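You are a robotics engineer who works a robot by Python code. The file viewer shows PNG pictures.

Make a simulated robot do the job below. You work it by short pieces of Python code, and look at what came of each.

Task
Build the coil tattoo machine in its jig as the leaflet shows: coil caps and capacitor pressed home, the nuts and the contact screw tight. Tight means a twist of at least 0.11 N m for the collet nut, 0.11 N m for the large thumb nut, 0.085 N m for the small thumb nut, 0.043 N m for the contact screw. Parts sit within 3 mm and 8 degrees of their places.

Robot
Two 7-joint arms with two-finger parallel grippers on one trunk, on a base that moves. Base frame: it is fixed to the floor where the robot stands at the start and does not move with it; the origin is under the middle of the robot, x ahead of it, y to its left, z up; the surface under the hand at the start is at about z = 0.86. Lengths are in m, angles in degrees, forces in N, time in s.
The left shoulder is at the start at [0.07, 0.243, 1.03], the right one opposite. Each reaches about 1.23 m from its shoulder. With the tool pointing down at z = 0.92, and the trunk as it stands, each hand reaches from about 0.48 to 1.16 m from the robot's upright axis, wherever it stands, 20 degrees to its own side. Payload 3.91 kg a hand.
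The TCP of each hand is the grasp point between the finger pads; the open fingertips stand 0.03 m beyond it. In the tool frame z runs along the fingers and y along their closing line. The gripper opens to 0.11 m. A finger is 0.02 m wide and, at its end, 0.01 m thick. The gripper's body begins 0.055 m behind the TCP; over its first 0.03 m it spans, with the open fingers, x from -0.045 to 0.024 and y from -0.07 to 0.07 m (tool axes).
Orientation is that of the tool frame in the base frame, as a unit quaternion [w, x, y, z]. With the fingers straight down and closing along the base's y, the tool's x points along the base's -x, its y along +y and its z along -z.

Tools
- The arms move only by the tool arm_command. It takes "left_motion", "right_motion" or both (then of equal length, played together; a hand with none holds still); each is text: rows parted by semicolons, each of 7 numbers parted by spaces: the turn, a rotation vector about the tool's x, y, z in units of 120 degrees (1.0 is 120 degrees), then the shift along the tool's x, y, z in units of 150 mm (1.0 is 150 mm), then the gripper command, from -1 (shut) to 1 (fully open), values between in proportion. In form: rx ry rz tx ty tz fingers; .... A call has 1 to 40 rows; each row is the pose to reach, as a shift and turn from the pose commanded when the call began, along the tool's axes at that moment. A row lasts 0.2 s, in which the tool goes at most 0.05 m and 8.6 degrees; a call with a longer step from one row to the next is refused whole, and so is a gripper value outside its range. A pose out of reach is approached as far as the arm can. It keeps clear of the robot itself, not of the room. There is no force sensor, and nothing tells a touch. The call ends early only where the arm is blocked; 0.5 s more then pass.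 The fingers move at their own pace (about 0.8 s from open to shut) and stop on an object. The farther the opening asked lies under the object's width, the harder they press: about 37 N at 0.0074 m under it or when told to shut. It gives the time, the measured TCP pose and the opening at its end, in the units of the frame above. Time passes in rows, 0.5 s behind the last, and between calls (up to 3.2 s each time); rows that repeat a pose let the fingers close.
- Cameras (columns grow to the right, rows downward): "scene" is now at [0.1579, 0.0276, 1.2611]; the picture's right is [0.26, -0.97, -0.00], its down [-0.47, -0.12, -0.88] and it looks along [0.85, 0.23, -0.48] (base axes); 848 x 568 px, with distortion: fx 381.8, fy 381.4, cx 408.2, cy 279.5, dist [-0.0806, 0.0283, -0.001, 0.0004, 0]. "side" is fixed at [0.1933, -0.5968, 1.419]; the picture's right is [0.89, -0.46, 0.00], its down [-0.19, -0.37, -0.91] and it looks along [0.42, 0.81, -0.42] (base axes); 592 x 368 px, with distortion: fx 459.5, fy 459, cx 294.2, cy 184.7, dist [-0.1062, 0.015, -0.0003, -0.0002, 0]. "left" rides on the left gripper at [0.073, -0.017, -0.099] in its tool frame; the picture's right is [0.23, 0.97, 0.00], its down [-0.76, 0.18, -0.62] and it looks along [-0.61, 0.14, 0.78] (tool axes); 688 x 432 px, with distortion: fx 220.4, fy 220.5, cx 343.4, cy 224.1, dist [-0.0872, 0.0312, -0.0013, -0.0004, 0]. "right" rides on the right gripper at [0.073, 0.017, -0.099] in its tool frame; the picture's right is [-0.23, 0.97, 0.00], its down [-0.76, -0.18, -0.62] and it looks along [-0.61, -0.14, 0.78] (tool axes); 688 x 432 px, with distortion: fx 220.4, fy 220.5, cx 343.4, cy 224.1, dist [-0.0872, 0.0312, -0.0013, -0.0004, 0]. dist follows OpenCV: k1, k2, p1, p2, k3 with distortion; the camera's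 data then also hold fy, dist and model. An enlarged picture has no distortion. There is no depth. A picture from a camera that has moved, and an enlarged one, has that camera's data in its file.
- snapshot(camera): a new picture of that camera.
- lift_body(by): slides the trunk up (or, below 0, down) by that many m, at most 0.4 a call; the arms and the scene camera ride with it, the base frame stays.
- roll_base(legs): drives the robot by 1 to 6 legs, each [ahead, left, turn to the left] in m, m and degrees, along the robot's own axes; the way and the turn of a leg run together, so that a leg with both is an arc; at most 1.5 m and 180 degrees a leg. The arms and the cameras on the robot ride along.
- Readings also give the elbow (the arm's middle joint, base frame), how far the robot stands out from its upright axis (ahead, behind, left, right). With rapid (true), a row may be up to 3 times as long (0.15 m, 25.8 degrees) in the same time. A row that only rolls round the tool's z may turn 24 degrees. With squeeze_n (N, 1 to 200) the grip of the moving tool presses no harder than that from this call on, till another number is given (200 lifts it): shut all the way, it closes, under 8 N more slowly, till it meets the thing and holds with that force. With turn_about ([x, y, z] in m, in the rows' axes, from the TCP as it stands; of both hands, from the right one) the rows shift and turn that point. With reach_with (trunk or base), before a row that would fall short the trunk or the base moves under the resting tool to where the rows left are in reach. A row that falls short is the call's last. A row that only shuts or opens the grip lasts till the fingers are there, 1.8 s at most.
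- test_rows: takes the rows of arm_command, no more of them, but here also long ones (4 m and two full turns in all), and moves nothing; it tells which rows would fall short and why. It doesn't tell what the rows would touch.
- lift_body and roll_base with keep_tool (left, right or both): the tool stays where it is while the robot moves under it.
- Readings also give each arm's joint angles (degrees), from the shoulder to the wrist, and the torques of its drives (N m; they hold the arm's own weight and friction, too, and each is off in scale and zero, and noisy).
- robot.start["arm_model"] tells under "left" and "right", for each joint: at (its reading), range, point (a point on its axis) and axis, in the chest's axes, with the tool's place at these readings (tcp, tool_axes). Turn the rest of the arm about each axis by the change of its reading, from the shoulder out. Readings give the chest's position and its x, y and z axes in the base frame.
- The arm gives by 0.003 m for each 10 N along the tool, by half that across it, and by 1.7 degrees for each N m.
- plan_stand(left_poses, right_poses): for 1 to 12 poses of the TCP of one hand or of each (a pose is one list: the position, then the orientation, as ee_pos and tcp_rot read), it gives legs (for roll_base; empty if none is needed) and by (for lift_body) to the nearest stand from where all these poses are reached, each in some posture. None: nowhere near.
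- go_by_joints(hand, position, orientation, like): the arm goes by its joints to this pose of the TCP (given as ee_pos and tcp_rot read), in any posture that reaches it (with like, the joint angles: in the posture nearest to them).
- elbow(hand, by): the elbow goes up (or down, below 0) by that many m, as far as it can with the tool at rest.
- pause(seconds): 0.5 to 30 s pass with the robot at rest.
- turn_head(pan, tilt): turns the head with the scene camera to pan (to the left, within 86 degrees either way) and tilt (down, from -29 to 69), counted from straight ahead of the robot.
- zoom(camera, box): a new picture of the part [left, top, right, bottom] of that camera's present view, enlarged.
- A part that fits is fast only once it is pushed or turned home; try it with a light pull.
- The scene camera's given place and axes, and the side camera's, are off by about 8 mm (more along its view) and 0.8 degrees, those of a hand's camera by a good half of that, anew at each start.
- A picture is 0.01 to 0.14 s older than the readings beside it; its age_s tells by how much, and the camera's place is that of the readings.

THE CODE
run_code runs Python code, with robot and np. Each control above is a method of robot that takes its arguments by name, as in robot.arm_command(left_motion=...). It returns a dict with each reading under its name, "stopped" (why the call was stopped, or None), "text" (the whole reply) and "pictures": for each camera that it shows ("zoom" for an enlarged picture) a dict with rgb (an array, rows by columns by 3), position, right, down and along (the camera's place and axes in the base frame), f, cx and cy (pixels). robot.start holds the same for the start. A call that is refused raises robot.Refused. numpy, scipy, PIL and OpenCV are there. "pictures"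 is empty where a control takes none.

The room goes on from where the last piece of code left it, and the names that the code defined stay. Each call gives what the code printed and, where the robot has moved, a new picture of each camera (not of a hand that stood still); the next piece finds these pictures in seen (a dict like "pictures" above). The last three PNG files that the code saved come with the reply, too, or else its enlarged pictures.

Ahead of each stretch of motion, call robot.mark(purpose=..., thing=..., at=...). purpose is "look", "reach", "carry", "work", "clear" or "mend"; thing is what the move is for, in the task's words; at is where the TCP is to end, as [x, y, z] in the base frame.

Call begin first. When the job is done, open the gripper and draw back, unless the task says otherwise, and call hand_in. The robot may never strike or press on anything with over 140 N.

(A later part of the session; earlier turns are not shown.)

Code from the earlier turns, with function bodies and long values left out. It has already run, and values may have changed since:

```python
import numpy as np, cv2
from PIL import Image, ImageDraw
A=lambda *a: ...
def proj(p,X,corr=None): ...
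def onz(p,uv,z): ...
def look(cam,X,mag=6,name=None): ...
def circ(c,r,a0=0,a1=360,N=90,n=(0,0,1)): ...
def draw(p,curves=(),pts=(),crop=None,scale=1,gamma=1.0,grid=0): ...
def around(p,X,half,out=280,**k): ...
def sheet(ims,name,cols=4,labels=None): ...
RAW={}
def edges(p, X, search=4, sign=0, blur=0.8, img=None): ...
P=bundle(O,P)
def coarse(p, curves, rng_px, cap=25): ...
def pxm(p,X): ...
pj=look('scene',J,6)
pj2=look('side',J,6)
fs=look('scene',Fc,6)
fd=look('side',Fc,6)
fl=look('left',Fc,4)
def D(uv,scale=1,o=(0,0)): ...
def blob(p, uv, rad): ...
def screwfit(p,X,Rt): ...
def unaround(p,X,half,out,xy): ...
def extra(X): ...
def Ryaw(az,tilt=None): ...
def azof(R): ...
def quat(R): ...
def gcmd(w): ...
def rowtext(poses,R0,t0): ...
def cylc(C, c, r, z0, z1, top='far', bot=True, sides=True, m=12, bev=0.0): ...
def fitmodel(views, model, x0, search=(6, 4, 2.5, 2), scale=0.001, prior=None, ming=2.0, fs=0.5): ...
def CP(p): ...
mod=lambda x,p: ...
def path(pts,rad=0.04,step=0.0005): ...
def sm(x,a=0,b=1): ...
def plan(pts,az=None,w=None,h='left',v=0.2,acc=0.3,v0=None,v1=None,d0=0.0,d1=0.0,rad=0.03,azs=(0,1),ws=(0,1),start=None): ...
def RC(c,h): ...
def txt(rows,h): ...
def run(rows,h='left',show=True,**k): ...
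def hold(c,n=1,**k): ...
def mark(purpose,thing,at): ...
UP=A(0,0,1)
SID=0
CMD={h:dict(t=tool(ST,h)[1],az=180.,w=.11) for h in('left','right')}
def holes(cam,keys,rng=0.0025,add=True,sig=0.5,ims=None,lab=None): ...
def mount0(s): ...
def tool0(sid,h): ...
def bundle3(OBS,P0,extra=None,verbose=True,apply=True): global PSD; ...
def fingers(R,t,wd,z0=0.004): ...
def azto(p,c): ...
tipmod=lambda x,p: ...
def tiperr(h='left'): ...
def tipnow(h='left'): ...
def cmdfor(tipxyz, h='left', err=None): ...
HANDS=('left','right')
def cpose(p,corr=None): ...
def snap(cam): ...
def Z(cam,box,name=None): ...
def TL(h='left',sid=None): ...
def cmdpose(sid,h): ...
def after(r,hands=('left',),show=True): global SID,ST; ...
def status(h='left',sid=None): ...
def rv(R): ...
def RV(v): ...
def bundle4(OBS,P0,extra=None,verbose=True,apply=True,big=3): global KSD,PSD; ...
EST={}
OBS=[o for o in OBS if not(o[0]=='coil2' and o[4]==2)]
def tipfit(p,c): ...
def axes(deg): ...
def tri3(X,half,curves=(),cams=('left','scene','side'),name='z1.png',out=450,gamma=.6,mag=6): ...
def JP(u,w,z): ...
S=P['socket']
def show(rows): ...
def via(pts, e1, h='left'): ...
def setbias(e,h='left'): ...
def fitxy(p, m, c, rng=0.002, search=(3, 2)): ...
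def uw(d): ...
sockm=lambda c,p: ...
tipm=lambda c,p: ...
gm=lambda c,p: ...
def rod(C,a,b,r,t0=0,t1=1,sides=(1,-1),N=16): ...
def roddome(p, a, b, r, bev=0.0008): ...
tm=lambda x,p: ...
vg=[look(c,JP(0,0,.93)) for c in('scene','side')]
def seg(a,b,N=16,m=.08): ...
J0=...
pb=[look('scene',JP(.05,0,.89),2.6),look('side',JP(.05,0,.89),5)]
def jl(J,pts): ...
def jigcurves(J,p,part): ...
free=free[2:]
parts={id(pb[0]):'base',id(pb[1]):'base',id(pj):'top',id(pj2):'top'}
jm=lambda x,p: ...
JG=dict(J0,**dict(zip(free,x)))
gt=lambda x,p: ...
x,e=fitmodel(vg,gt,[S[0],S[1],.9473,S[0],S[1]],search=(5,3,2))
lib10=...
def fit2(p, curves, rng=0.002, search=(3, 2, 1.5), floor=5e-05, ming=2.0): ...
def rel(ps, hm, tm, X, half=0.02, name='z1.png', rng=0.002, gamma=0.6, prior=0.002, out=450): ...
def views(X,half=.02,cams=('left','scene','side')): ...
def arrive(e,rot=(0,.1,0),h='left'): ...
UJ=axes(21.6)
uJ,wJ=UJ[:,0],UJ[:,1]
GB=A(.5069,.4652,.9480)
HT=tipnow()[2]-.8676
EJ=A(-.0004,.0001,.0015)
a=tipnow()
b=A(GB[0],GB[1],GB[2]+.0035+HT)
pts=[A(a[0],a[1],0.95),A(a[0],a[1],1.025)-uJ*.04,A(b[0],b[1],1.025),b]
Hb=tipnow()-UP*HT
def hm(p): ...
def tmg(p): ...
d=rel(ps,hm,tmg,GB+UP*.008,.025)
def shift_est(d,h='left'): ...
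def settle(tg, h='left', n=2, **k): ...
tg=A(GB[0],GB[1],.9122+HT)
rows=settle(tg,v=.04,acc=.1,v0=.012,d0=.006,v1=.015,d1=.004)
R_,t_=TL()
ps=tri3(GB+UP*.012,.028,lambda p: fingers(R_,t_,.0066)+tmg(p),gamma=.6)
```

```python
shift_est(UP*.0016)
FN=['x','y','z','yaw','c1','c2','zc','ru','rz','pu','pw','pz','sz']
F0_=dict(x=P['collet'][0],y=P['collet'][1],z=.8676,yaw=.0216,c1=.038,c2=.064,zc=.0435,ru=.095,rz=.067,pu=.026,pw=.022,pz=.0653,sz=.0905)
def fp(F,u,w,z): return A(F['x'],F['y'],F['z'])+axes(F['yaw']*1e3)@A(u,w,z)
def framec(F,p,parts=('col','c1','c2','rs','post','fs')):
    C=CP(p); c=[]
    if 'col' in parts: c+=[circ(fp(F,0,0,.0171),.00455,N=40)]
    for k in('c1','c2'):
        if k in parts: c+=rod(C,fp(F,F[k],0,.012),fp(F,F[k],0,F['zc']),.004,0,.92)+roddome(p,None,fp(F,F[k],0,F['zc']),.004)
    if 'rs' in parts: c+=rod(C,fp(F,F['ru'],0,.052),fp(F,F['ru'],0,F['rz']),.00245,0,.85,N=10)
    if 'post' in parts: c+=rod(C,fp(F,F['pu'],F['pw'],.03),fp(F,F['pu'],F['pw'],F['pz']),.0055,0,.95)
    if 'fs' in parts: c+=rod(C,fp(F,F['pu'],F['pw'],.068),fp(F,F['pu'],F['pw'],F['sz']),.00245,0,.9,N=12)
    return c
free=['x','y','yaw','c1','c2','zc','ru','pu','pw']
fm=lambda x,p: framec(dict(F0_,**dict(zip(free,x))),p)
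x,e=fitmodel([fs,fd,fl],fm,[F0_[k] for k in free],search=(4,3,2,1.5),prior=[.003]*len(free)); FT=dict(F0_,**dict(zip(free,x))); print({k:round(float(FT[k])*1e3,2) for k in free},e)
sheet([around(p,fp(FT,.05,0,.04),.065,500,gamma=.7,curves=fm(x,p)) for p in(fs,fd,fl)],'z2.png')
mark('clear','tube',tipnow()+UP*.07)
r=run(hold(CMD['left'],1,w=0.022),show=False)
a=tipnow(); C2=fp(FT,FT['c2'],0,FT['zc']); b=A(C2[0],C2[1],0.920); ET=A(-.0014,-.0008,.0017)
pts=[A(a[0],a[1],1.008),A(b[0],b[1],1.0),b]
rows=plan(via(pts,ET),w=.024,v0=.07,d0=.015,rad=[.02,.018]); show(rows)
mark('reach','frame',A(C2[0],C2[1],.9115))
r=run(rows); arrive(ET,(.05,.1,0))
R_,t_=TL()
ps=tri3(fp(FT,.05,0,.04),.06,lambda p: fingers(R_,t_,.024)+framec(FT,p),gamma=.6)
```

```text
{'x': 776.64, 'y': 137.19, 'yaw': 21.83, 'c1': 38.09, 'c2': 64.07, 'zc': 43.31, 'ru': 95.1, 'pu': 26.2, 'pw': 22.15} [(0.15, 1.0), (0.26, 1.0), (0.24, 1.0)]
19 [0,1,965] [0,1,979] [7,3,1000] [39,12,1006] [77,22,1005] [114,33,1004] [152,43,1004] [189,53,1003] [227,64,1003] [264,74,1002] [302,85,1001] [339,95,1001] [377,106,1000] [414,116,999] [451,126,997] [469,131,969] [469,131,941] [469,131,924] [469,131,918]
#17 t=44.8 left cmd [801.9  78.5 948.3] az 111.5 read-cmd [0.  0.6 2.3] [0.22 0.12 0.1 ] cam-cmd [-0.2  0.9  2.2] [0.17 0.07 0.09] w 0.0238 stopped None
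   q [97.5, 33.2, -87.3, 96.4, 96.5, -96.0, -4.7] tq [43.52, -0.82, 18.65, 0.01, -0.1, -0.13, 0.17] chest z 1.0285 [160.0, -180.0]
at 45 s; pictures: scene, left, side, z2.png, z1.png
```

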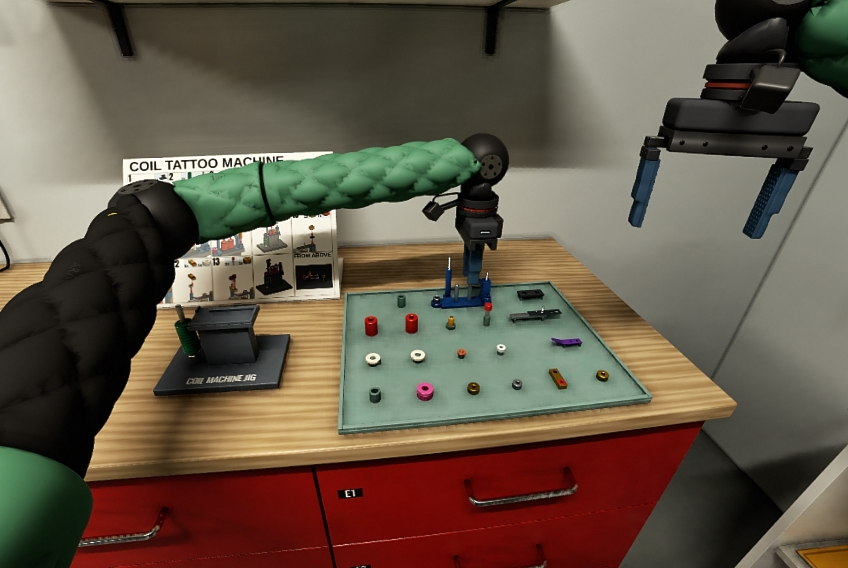

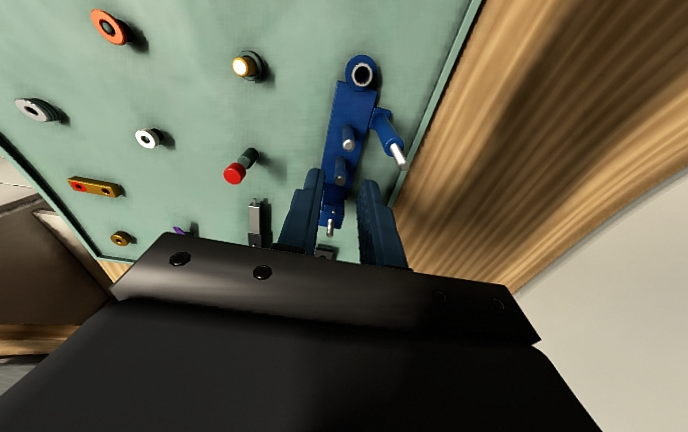

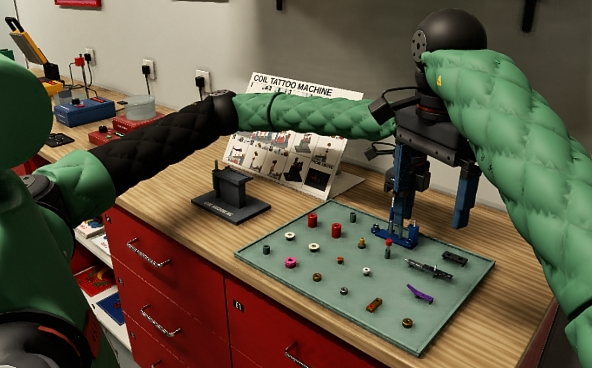

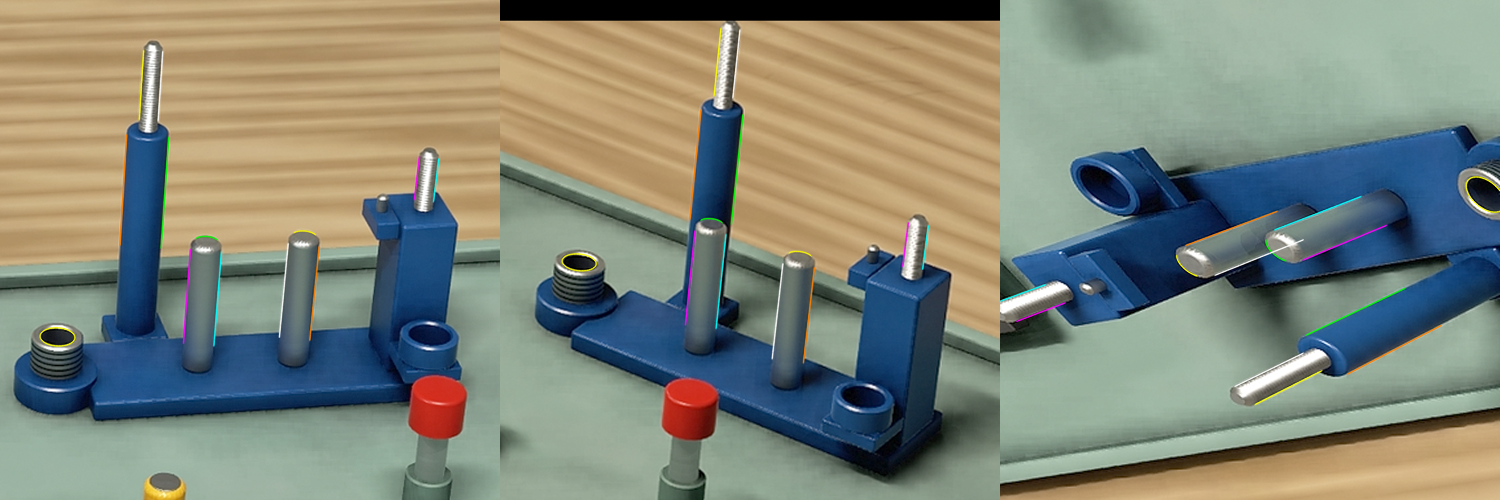

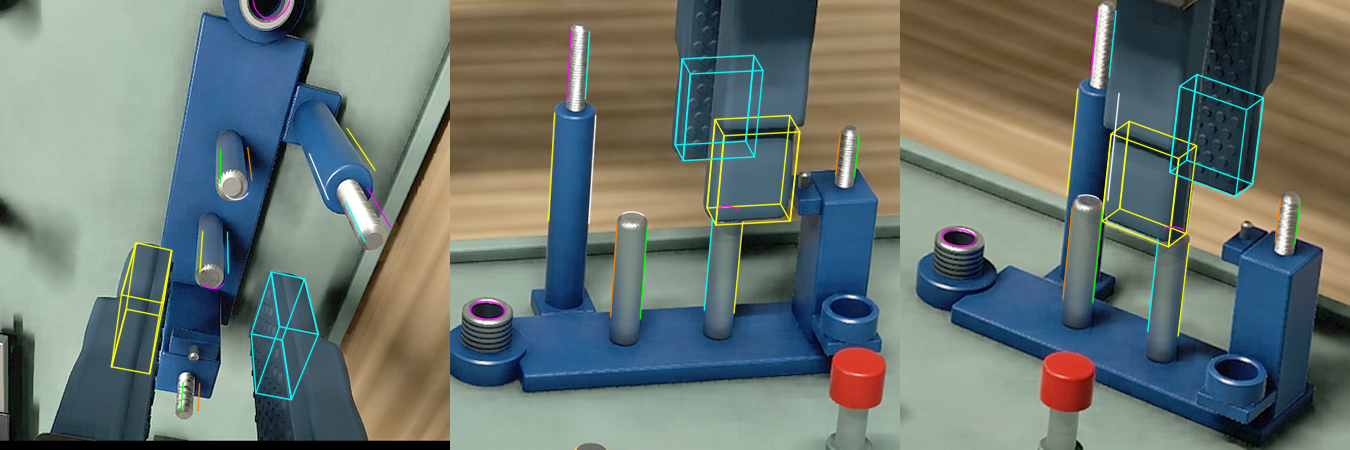

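```python
holes('left',['collet','capac','washer','spacer','grey','brass2'],rng=.003)
old=dict(P); P.update(bundle4(OBS,P,extra)); status(); print('shift',(P['collet']-old['collet'])*1e3,(P['socket']-old['socket'])*1e3)
pf=look('left',fp(FT,.045,0.005,.04),2.2)
x,e=fitmodel([fs,fd,fl,pf],fm,[FT[k] for k in free],search=(4,3,2,1.5),prior=[.003]*len(free)); FT=dict(FT,**dict(zip(free,x))); print({k:round(float(FT[k])*1e3,2) for k in free},e)
vt=[look(c,JP(0,0,.962)) for c in('scene','side')]
tm2=lambda x,p: rod(CP(p),(x[0],x[1],.955),x[2:5],.00397,0.1,.9)+roddome(p,None,x[2:5],.00397)
x,e=fitmodel(vt,tm2,[*GB[:2],*GB[:2],.977],prior=[.002]*5); print('tube',x*1e3,uw(A(x[0],x[1],0)-GB),uw(x[2:5]-GB),e); TJ=x
sheet([around(p,JP(0,0,.962),.025,450,curves=tm2(x,p),gamma=.7) for p in vt],'z2.png')
C2=fp(FT,FT['c2'],0,FT['zc']); tg=A(C2[0],C2[1],0.8826)
rows=plan([cmdfor(A(tg[0],tg[1],.915)),cmdfor(tg)],w=.020,az=111.8,v=.07,acc=.2,rad=.004); rows+=hold(rows[-1],1,w=0.0)
r=run(rows,squeeze_n=35)
R_,t_=TL()
ps=tri3(fp(FT,.05,0,.04),.06,lambda p: fingers(R_,t_,r['left_grip_width'])+framec(FT,p),gamma=.6)
```

```text
left collet [-0.77 -0.88  0.  ] 4.58 0.06 
left capac [-1.03 -0.66  0.  ] 3.68 0.08 
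left washer [-0.97 -0.63  0.  ] 2.99 0.17 
left spacer [-1.33 -0.82  0.  ] 2.98 0.07 
left grey [-1.27 -0.8   0.  ] 2.38 0.11 
left brass2 [-1.74 -1.58  0.  ] 2.83 0.19 
scene rot [-0.06 -0.01 -0.32] t [-3.9 -8.7 -3.2] sd [0.07 0.05 0.04] [0.7 0.8 0.8] rms 0.41
side rot [-0.46 -0.44 -0.19] t [ 1.6 -0.1  4.6] sd [0.05 0.06 0.06] [1.  1.  1.4] rms 0.49
left rot [-0.33 -0.27 -0.01] t [1.9 2.1 0.1] sd [0.07 0.05 0.04] [0.1 0.2 0.3] rms 0.3
right rot [-0.15  0.62 -0.64] t [-4.2 -1.1 -3.4] sd [0.09 0.05 0.04] [0.1 0.2 0.3] rms 0.65
   #17 est left tip [801.52  78.69 920.01] tcp err [-0.27  0.07  1.7 ] deg [0.2  0.14 0.1 ] tip err [-0.34  0.18  1.71]
shift [0.1042 0.148  0.1323] [0.0436 0.0467 0.0723]
{'x': 776.78, 'y': 137.34, 'yaw': 21.75, 'c1': 38.06, 'c2': 64.01, 'zc': 43.47, 'ru': 95.02, 'pu': 26.11, 'pw': 22.1} [(0.16, 1.0), (0.2, 1.0), (0.18, 1.0), (0.25, 1.0)]
tube [507.4953 464.9894 507.5583 465.1946 977.7742] [   0.41    0.48 -948.  ] [ 0.25  0.61 29.77] [(0.17, 1.0), (0.13, 1.0)]
#18 t=46.6 left cmd [800.8  77.7 910.9] az 111.8 read-cmd [-1.2  0.7  2.4] [0.13 0.19 0.37] cam-cmd [-0.7 -0.8  1.8] [-0.06  0.07  0.21] w 0.0076 stopped None
   q [95.0, 33.4, -87.9, 97.3, 94.4, -94.2, -3.8] tq [43.95, -0.54, 18.15, 0.63, -0.14, -0.13, 0.23] chest z 1.0285 [160.0, -180.0]
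at 47 s; pictures: scene, left, side, z2.png, z1.png
```

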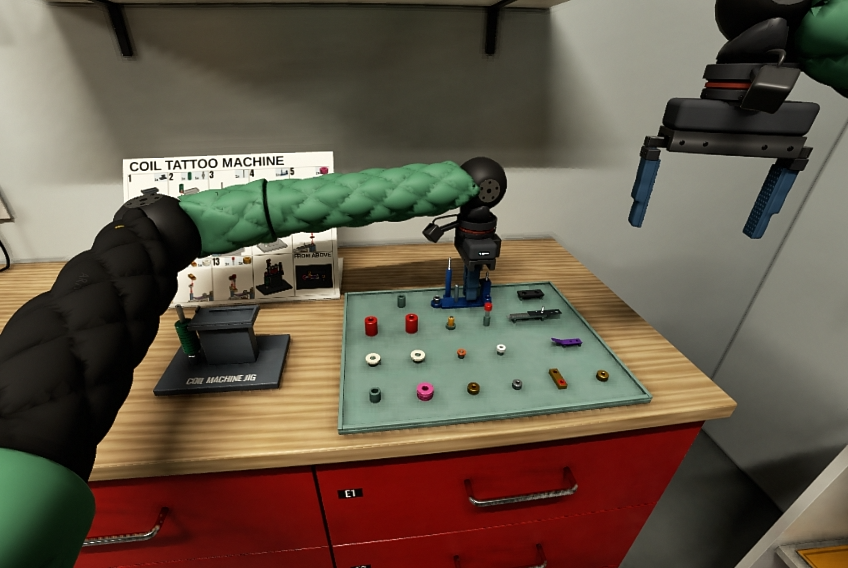

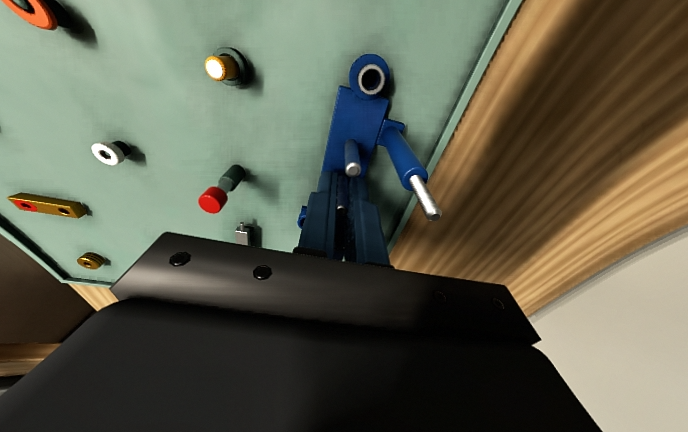

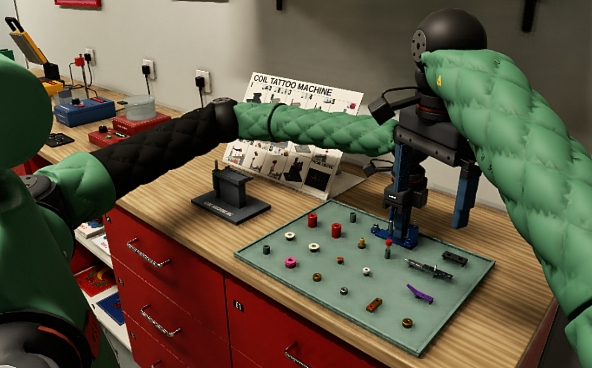

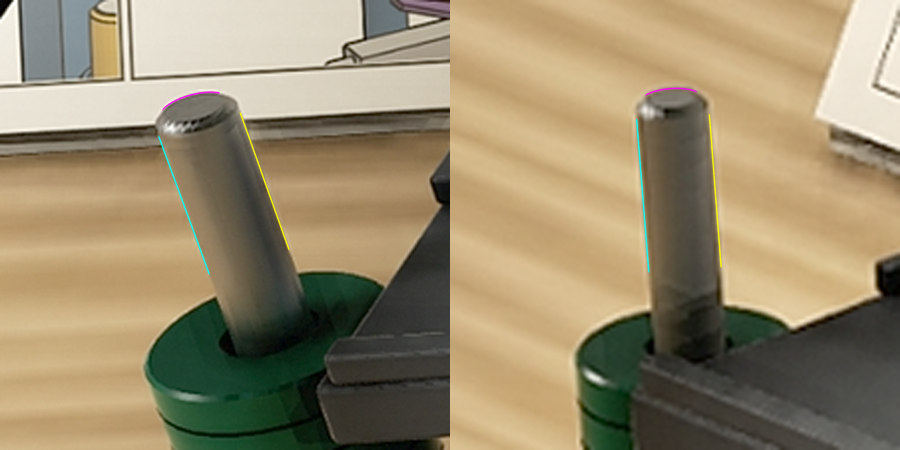

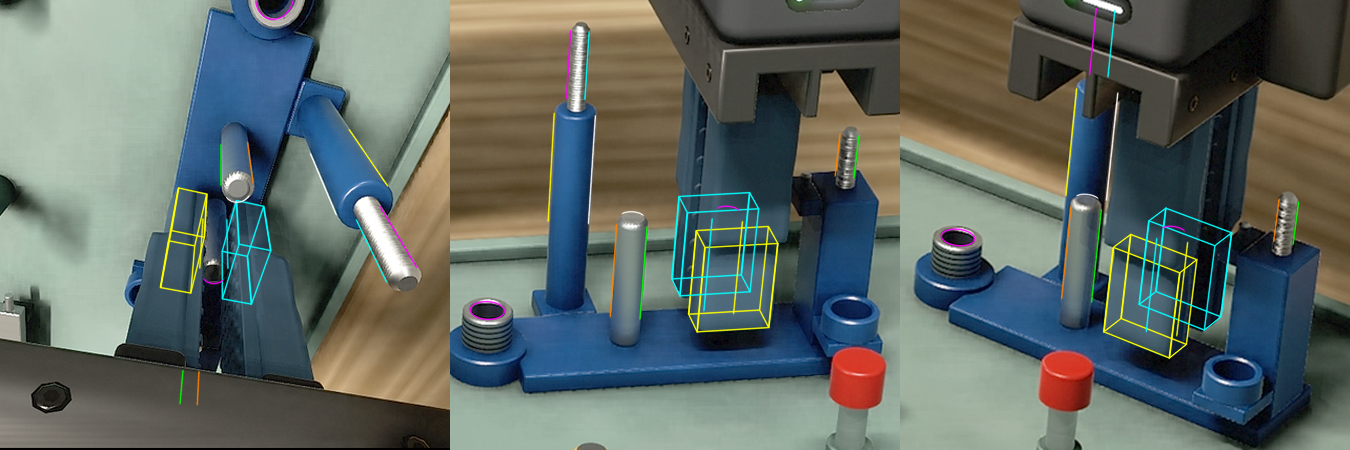

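```python
EJ=A(-.0008,-.0004,.0010)
HF=tipnow()[2]-FT['z']; TT_=A(TJ[2:5])
a=tipnow(); b=A(TT_[0],TT_[1],.9825+HF)+uJ*.064
pts=[A(a[0],a[1],1.01),A(b[0],b[1],1.02),b]
rows=plan(via(pts,EJ),az=111.6,v=.16,acc=.22,v0=.04,d0=.008,v1=.05,d1=.012,rad=[.035,.016]); show(rows)
mark('carry','frame',b+UP*(.03-.03))
r=run(rows); arrive(EJ,(0,0,0))
c=tipnow(); o=c-uJ*.064-UP*HF; FH=dict(FT,x=o[0],y=o[1],z=o[2],yaw=.0216)
R_,t_=TL()
ps=tri3(fp(FH,.045,0,.015),.07,lambda p: framec(FH,p)+rod(CP(p),A(TT_[0],TT_[1],.95),TT_,.004)+jigcurves(JG,p,'top'),gamma=.6,mag=4,out=500)
ps2=tri3(fp(FH,0,0,.0),.025,lambda p: [circ(TT_,.003)],gamma=.6,name='z2.png')
```

```text
22 [469,130,885] [469,130,894] [469,130,911] [469,130,937] [469,130,968] [459,127,996] [431,118,1007] [402,108,1010] [372,99,1011] [342,89,1012] [312,80,1012] [282,70,1013] [252,61,1014] [222,51,1015] [192,42,1016] [163,32,1016] [133,23,1017] [103,13,1018] [80,6,1017] [67,2,1010] [65,1,1001] [65,1,996]
#19 t=52.1 left cmd [ 531.9  406.1 1026.5] az 111.6 read-cmd [ 1.6 -1.   2.2] [0.06 0.09 0.  ] cam-cmd [ 1.7 -3.   2.3] [-0.05  0.04 -0.13] w 0.0076 stopped None
   q [102.8, 78.0, -78.8, 128.7, 107.1, -106.5, -15.0] tq [18.86, -6.1, 15.84, -2.42, -0.07, -0.12, 0.21] chest z 1.0311 [150.0, -180.0]
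at 52 s; pictures: scene, left, side, z1.png, z2.png
```

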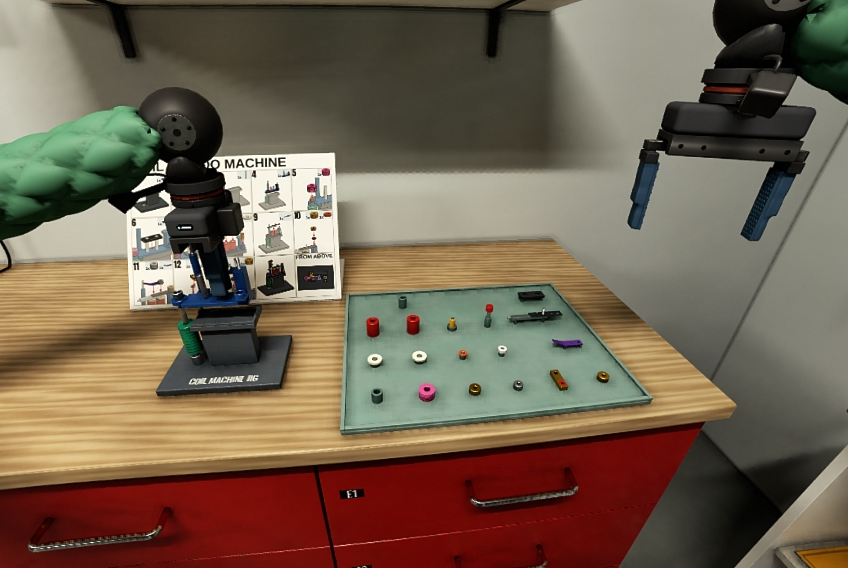

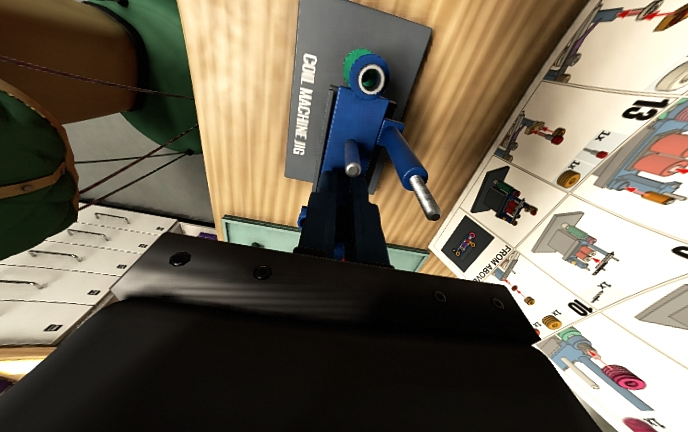

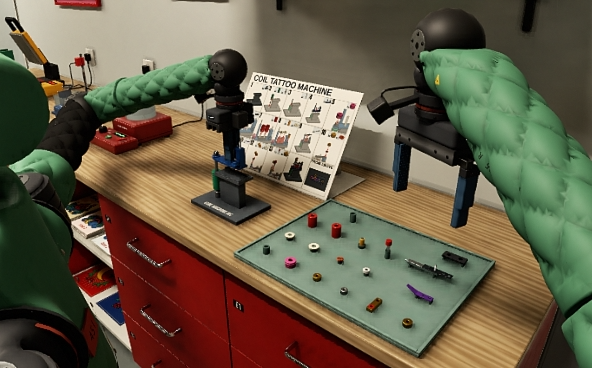

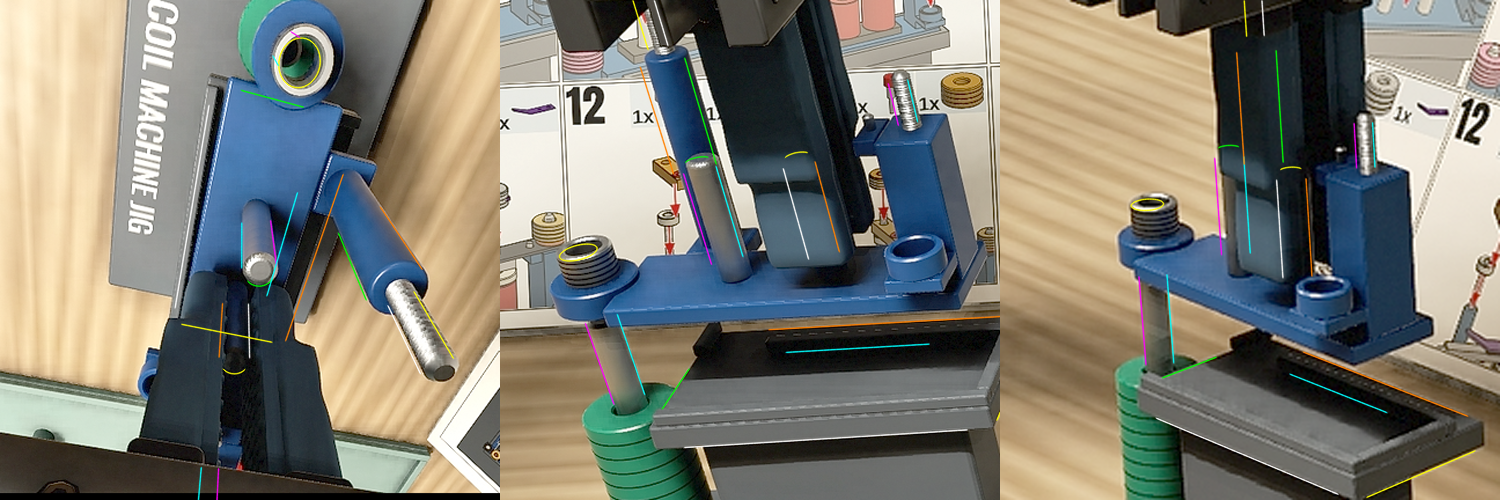

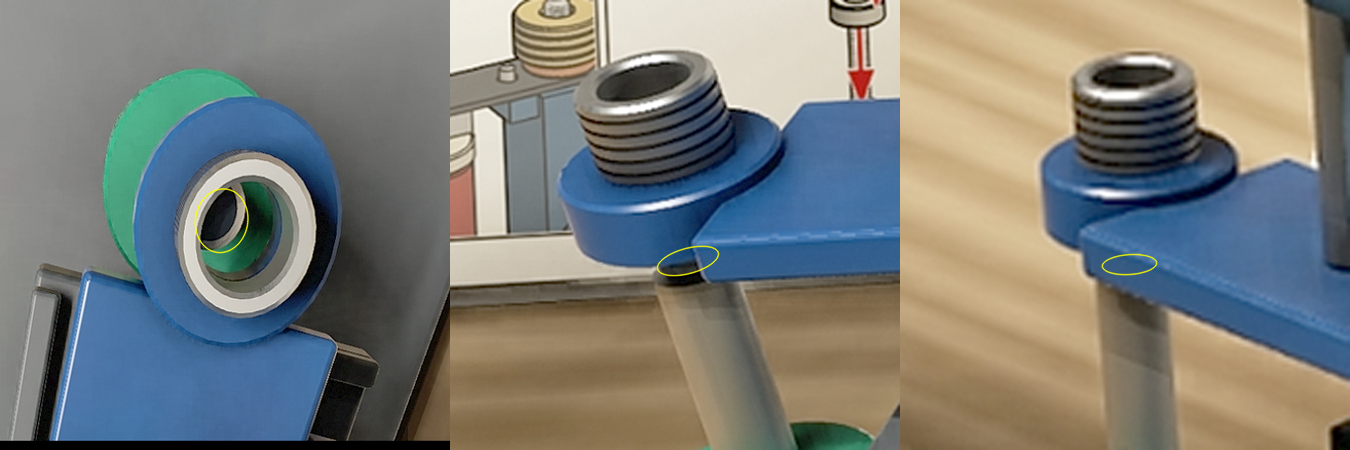

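```python
def fp(F,u,w,z): return A(F['x'],F['y'],F['z'])+axes(F['yaw']*1e3)@RV([np.radians(F.get('ru_',0)*1e3),np.radians(F.get('rw_',0)*1e3),0])@A(u,w,z)
def fseg(F,a,b,N=16): return seg(fp(F,*a),fp(F,*b),N)
pf=look('left',fp(FH,.03,0.008,.03),2.6)
free2=['x','y','z','yaw','ru_','rw_']
FH.update(ru_=0,rw_=0)
def fm2(x,p):
    F=dict(FH,**dict(zip(free2,x)))
    return framec(F,p,('col','c1','post','fs'))
x,e=fitmodel([pf],fm2,[FH[k] for k in free2],search=(10,6,4,2),prior=[.003,.003,.002,.002,.002,.002]); F1=dict(FH,**dict(zip(free2,x))); print('hand cam',uw(x[:3]-o),x[3:]*1e3,e)
pS=look('scene',fp(FH,.045,0,.03),6); pD=look('side',fp(FH,.045,0,.03),6)
def fm3(x,p):
    F=dict(FH,**dict(zip(free2,x)))
    return framec(F,p,('col','c1','rs') if p['cam']=='scene' else ('col','rs'))+[fseg(F,(.012,-.0148,.0002),(.085,-.0148,.0002),30)]
x3,e=fitmodel([pS,pD],fm3,np.concatenate([o+uJ*.002+UP*.001,x[3:]]),search=(6,4,2),prior=[.003,.003,.002,.001,.001,.001]); print('fixed cams',uw(x3[:3]-o),x3[3:]*1e3,e)
# direction of the near rail and base edge in the hand camera
pw=look('left',JP(.02,-.02,.93),2.2)
for nm,a_,b_ in [('table near edge',jl(JG,A(.018,JG['w0'],JG['zt'])),jl(JG,A(.075,JG['w0'],JG['zt']))),('base near',jl(JG,A(-.02,-.0605,.873)),jl(JG,A(.12,-.0605,.873)))]:
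    X=seg(a_,b_,40); sh,_=coarse(pw,[X],6); E,g=edges(dict(pw,cx=pw['cx']+sh[0],cy=pw['cy']+sh[1]),X,4); W=(onz(pw,E[g>3],a_[2])-S)@UJ; k=np.polyfit(W[:,0],W[:,1],1); print(nm,'yaw',21.6+np.degrees(k[0]),'w',k[1]*1e3,np.std(W[:,1]-np.polyval(k,W[:,0]))*1e3)
sheet([around(pf,fp(FH,.03,0.008,.03),.045,500,curves=fm2(x,pf),gamma=.7),around(pS,fp(FH,.045,0,.03),.065,500,curves=fm3(x3,pS),gamma=.7),around(pD,fp(FH,.045,0,.03),.065,500,curves=fm3(x3,pD),gamma=.7)],'z2.png')
Oc=fp(F1,0,0,0)
def hm(p):
    az=azto(p,Oc); c=[circ(Oc+UP*.0171,.00455,N=40)]
    if p['cam']!='left': c+=rod(CP(p),Oc+UP*.0095,Oc+UP*.017,.0065)
    return c
def tmg(p):
    if p['cam']=='left': az=azto(p,TT_); return [circ(TT_,.0029,-80,75,20)]
    return rod(CP(p),TT_-UP*.022,TT_-UP*.006,.00397)+[circ(GB-UP*.0005,.0123,azto(p,GB)+215,azto(p,GB)+265,14)]
d=rel(views(Oc,.02),hm,tmg,Oc,.022,rng=.003)
print('collet off tube',uw(Oc+d-TT_))
```

```text
hand cam [ 0.31  0.49 -0.74] [21.4969  0.1135 -0.4677] [(0.38, 0.93)]
fixed cams [0.96 1.24 0.42] [20.5371 -0.9375 -0.2046] [(0.35, 1.0), (0.3, 1.0)]
table near edge yaw 21.819698847324815 w -17.487228343969203 0.02737807526420522
base near yaw 21.498258012897793 w -60.48752776929541 0.2157885273291063
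  left: held [ 0.46 -0.46] rms 0.49 inl 0.80 fixed [-1.06 -1.08] rms 0.25 inl 0.92 resid [-0.   -0.04] sd [0.08 0.08]
  scene: held [ 0.64 -1.54] rms 0.40 inl 0.61 fixed [ 0.05 -0.05] rms 0.26 inl 0.78 resid [ 0.1  -0.01] sd [0.09 0.11]
  side: held [ 1.13 -1.2 ] rms 0.39 inl 0.62 fixed [-0.03  0.03] rms 0.26 inl 0.79 resid [-0.07 -0.08] sd [0.14 0.17]
  rel (u,w,z) [0.13 1.56 0.8 ] sd [0.06 0.07 0.11]
collet off tube [0.45 2.05 4.79]
at 52 s; pictures: z2.png, z1.png
```

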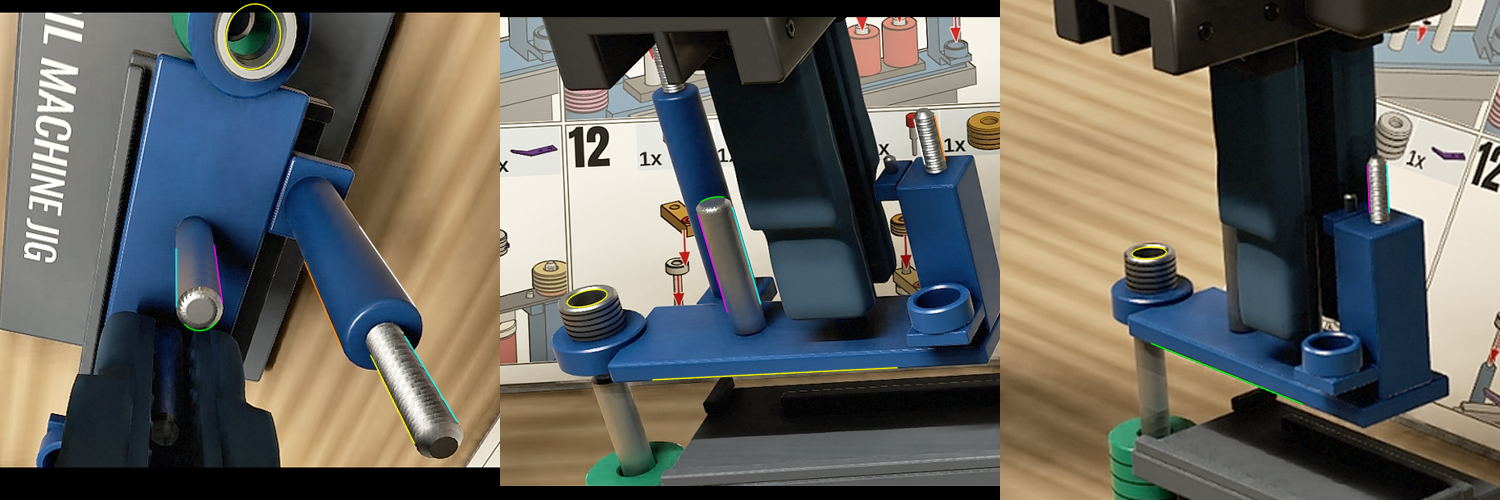

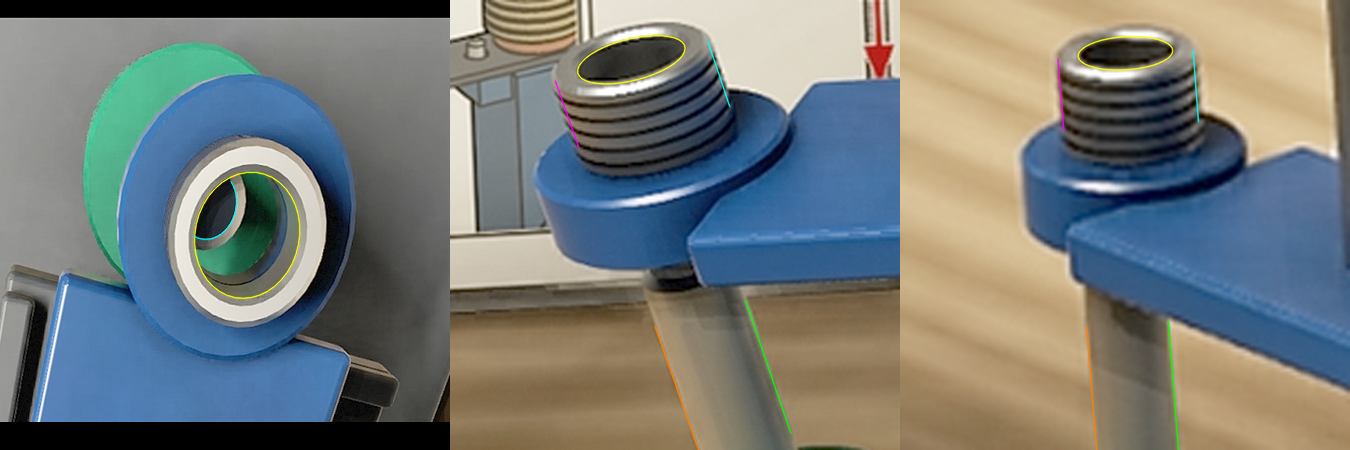

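```python
off=Oc+d-TT_; a=tipnow(); zb_now=(Oc+d)[2]
tg=a-A(off[0],off[1],0)-uJ*.0002+UP*(.9595-zb_now)
rows=settle(tg,v=.025,acc=.1,v0=.012,d0=.008,az=111.7); show(rows)
r=run(rows)
Oc2=A(TT_[0],TT_[1],.9595)-uJ*.0002; FH=dict(FT,x=Oc2[0],y=Oc2[1],z=Oc2[2],yaw=.0216)
pf=look('left',fp(FH,.02,0.0,.0),4); pS=look('scene',fp(FH,.06,0,.0),6); pD=look('side',fp(FH,.06,0,.0),6)
Image.fromarray(draw(pf,gamma=.6,scale=1.8)).save('z1.png')
sheet([around(pS,fp(FH,.06,0,.005),.065,700,gamma=.5)[150:550],around(pD,fp(FH,.06,0,.005),.065,700,gamma=.5)[150:550]],'z2.png')
```

```text
10 [64,-1,996] [64,-1,996] [64,-1,995] [64,-1,993] [64,-1,991] [64,-1,988] [64,-1,984] [64,-1,979] [64,-1,975] [64,-1,973]
#20 t=54.3 left cmd [ 529.8  405.9 1003.4] az 111.7 read-cmd [ 0.8 -0.1  1.4] [ 0.06  0.09 -0.1 ] cam-cmd [0.  1.1 2. ] [-0.06  0.18 -0.09] w 0.0076 stopped None
   q [100.8, 79.0, -79.3, 130.0, 105.3, -104.7, -15.3] tq [18.99, -5.81, 15.88, -2.2, -0.11, -0.07, 0.15] chest z 1.0311 [150.0, -180.0]
at 54 s; pictures: scene, left, side, z1.png, z2.png
```

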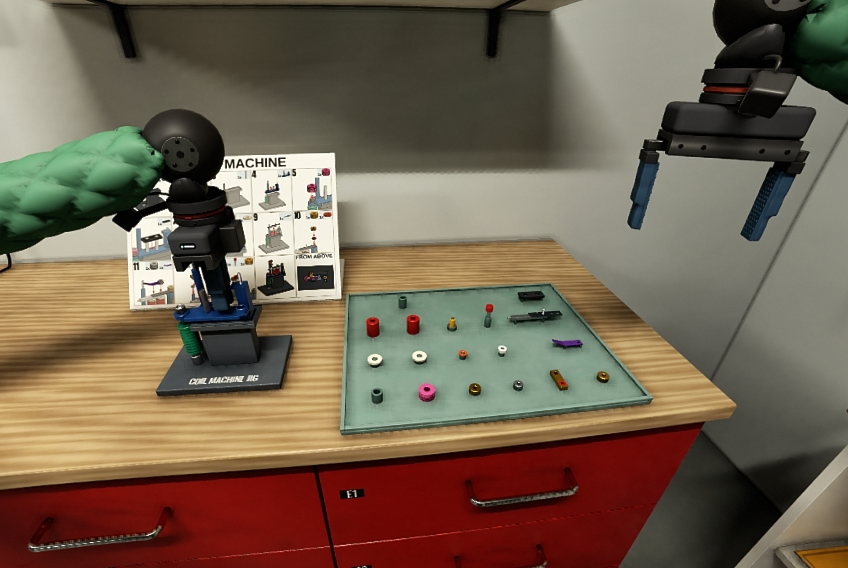

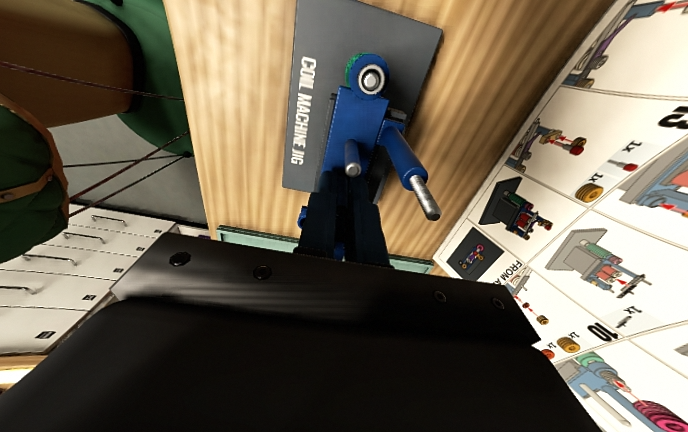

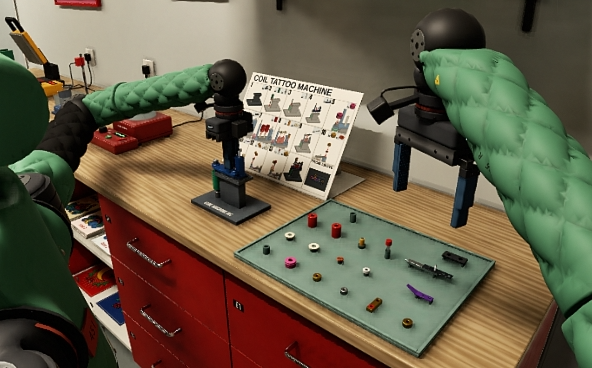

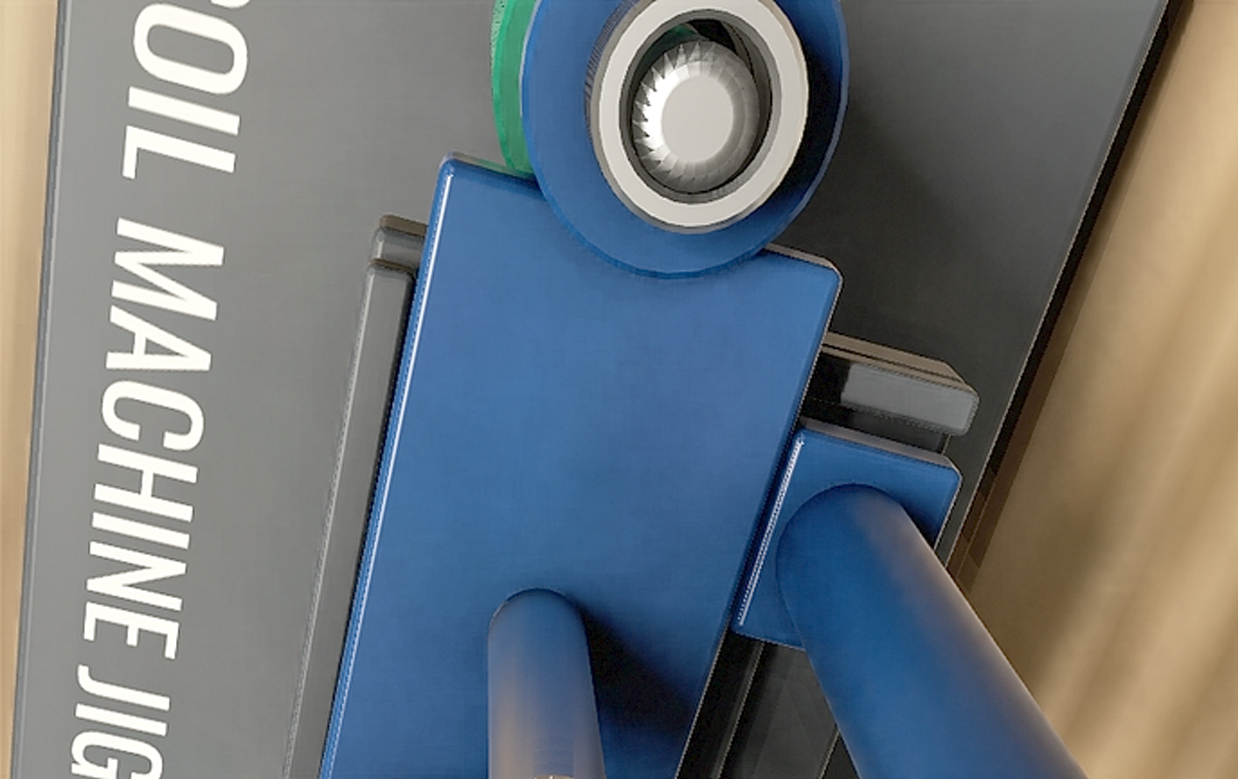

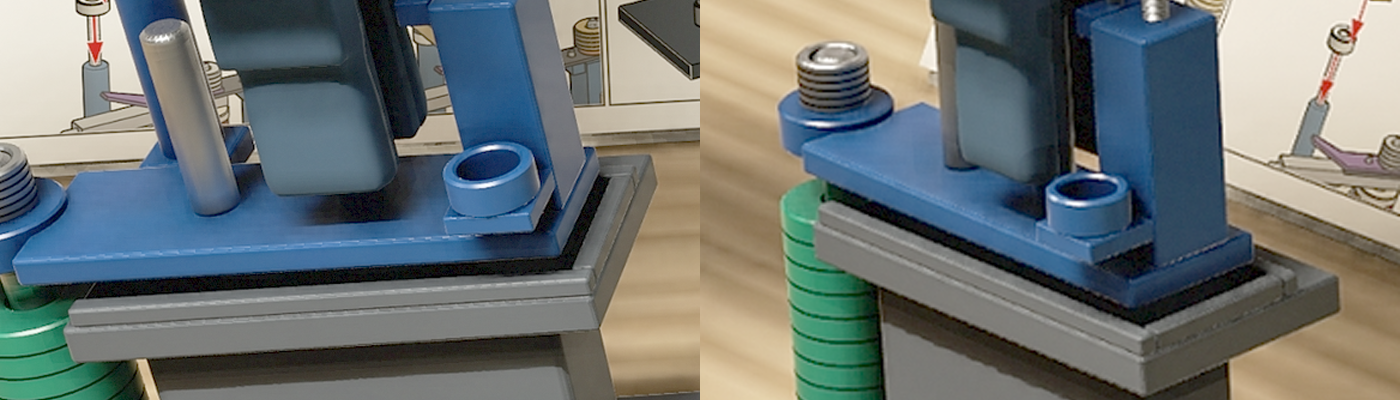

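```python
for nm,uv,z in [('stop rear',(890,416),.9567),('foot front bottom',(890,438),.9600),('rail inner',(403,330),.9567),('frame near bottom',(404,340),.960),('rail inner',(350,620),.9567)]:
    print(nm,uw(onz(pf,D(uv,1.8),z)-Oc2))
a=tipnow(); tg=a+UP*(.9524-.9595)-wJ*.0001
rows=plan([cmdfor(tg)],v=.012,acc=.05); r=run(rows)
Oc2=A(TT_[0],TT_[1],.9527)-uJ*.0002; FH=dict(FT,x=Oc2[0],y=Oc2[1],z=Oc2[2],yaw=.0216)
pf=look('left',fp(FH,.02,0.0,.0),4); pS=look('scene',fp(FH,.06,0,.0),6); pD=look('side',fp(FH,.06,0,.0),6)
Image.fromarray(draw(pf,gamma=.6,scale=1.5)).save('z1.png')
sheet([around(pS,fp(FH,.055,0,.005),.068,700,gamma=.5)[150:550],around(pD,fp(FH,.055,0,.005),.068,700,gamma=.5)[150:550]],'z2.png')
```

```text
stop rear [16.37 22.03 -2.8 ]
foot front bottom [17.31 21.75  0.5 ]
rail inner [ 19.23 -17.    -2.8 ]
frame near bottom [ 19.26 -16.79   0.5 ]
rail inner [ 42.   -16.96  -2.8 ]
#21 t=55.4 left cmd [529.7 405.9 996.3] az 111.7 read-cmd [-0.4 -0.9  7.4] [ 0.03  0.25 -0.1 ] cam-cmd [0.2 0.5 7.5] [-0.05  0.15 -0.07] w 0.0076 stopped None
   q [100.5, 79.1, -79.4, 130.1, 105.1, -104.5, -15.3] tq [12.81, -5.99, 10.96, -0.47, 0.0, 0.3, 0.19] chest z 1.032 [150.0, -180.0]
at 55 s; pictures: scene, side, z1.png, z2.png
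```

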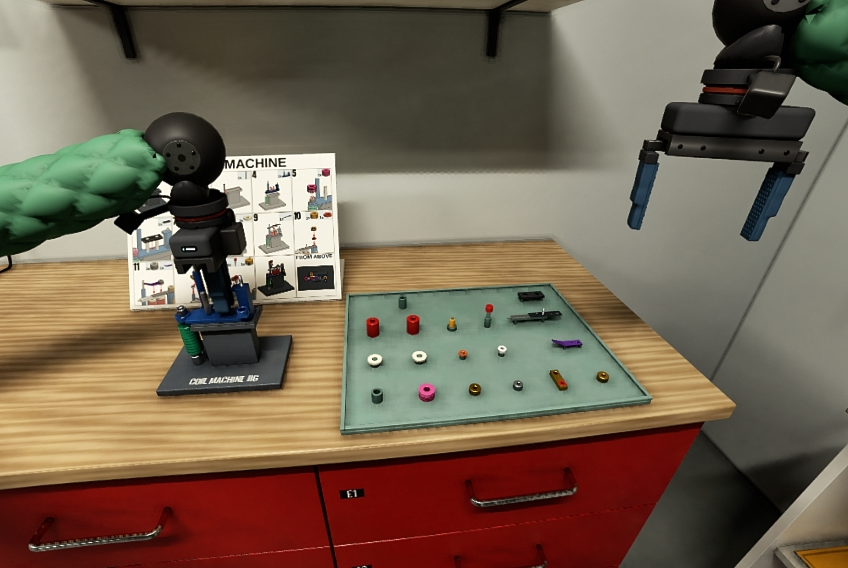

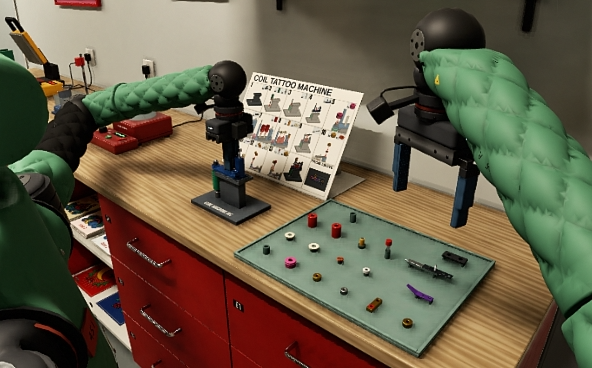

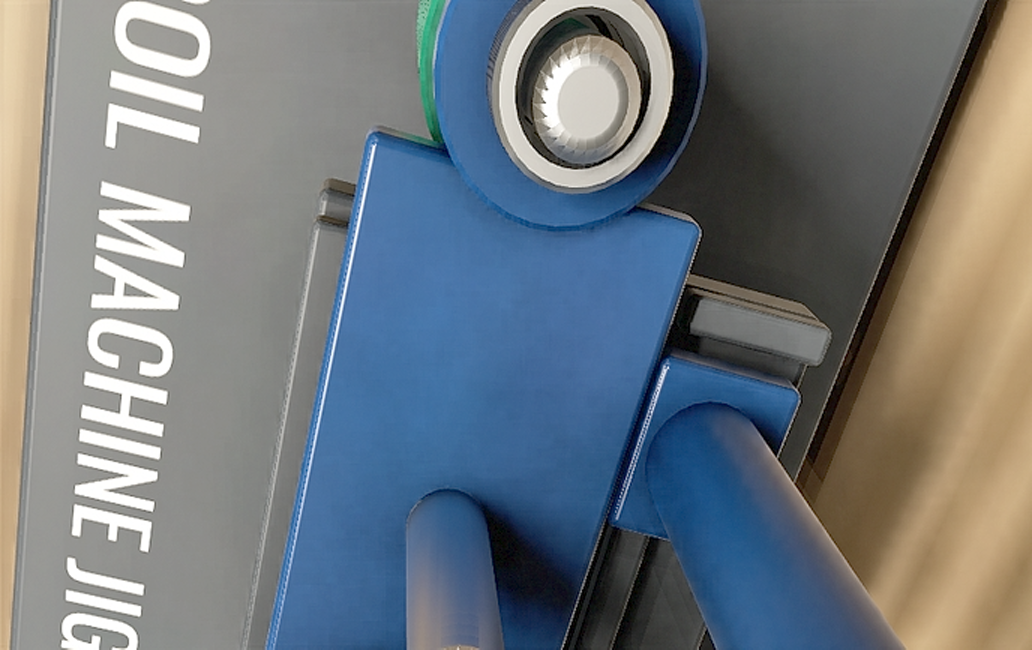

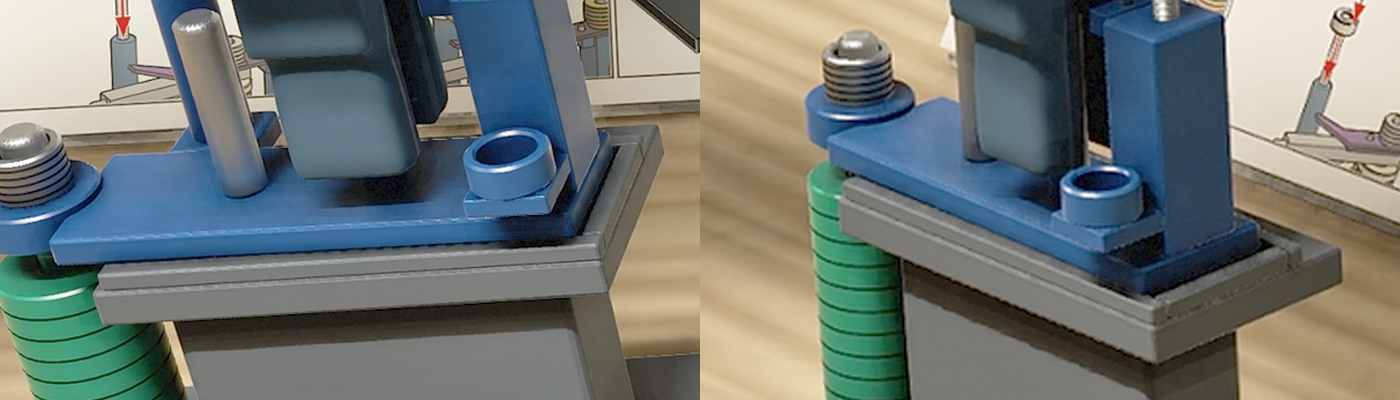

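```python
mark('mend','frame',CMD['left']['t'])
c=CMD['left']; up=dict(c,t=c['t']+UP*.0062); sd=dict(up,t=up['t']+wJ*.0007-uJ*.0001)
rows=plan([up['t']],v=.02,acc=.1)+hold(sd,2)+plan([sd['t']-UP*.0067],start=sd,v=.012,acc=.05); r=run(rows)
pf=look('left',fp(FH,.02,0.0,.0),4); pS=look('scene',fp(FH,.06,0,.0),6); pD=look('side',fp(FH,.06,0,.0),6)
Image.fromarray(draw(pf,gamma=.6,scale=1.5)).save('z1.png')
sheet([around(pS,fp(FH,.055,0,.005),.068,700,gamma=.5)[150:550],around(pD,fp(FH,.055,0,.005),.068,700,gamma=.5)[150:550]],'z2.png')
```

```text
#22 t=57.3 left cmd [530.3 406.2 995.8] az 111.7 read-cmd [-1.6 -0.7  7.8] [ 0.03  0.25 -0.1 ] cam-cmd [-1.2 -0.2  6.5] [-0.02  0.18 -0.1 ] w 0.0076 stopped None
   q [100.2, 79.1, -79.1, 130.0, 105.1, -104.5, -15.4] tq [13.27, -5.61, 11.27, -1.0, -0.03, 0.27, 0.23] chest z 1.032 [150.0, -180.0]
at 57 s; pictures: scene, side, z1.png, z2.png
```

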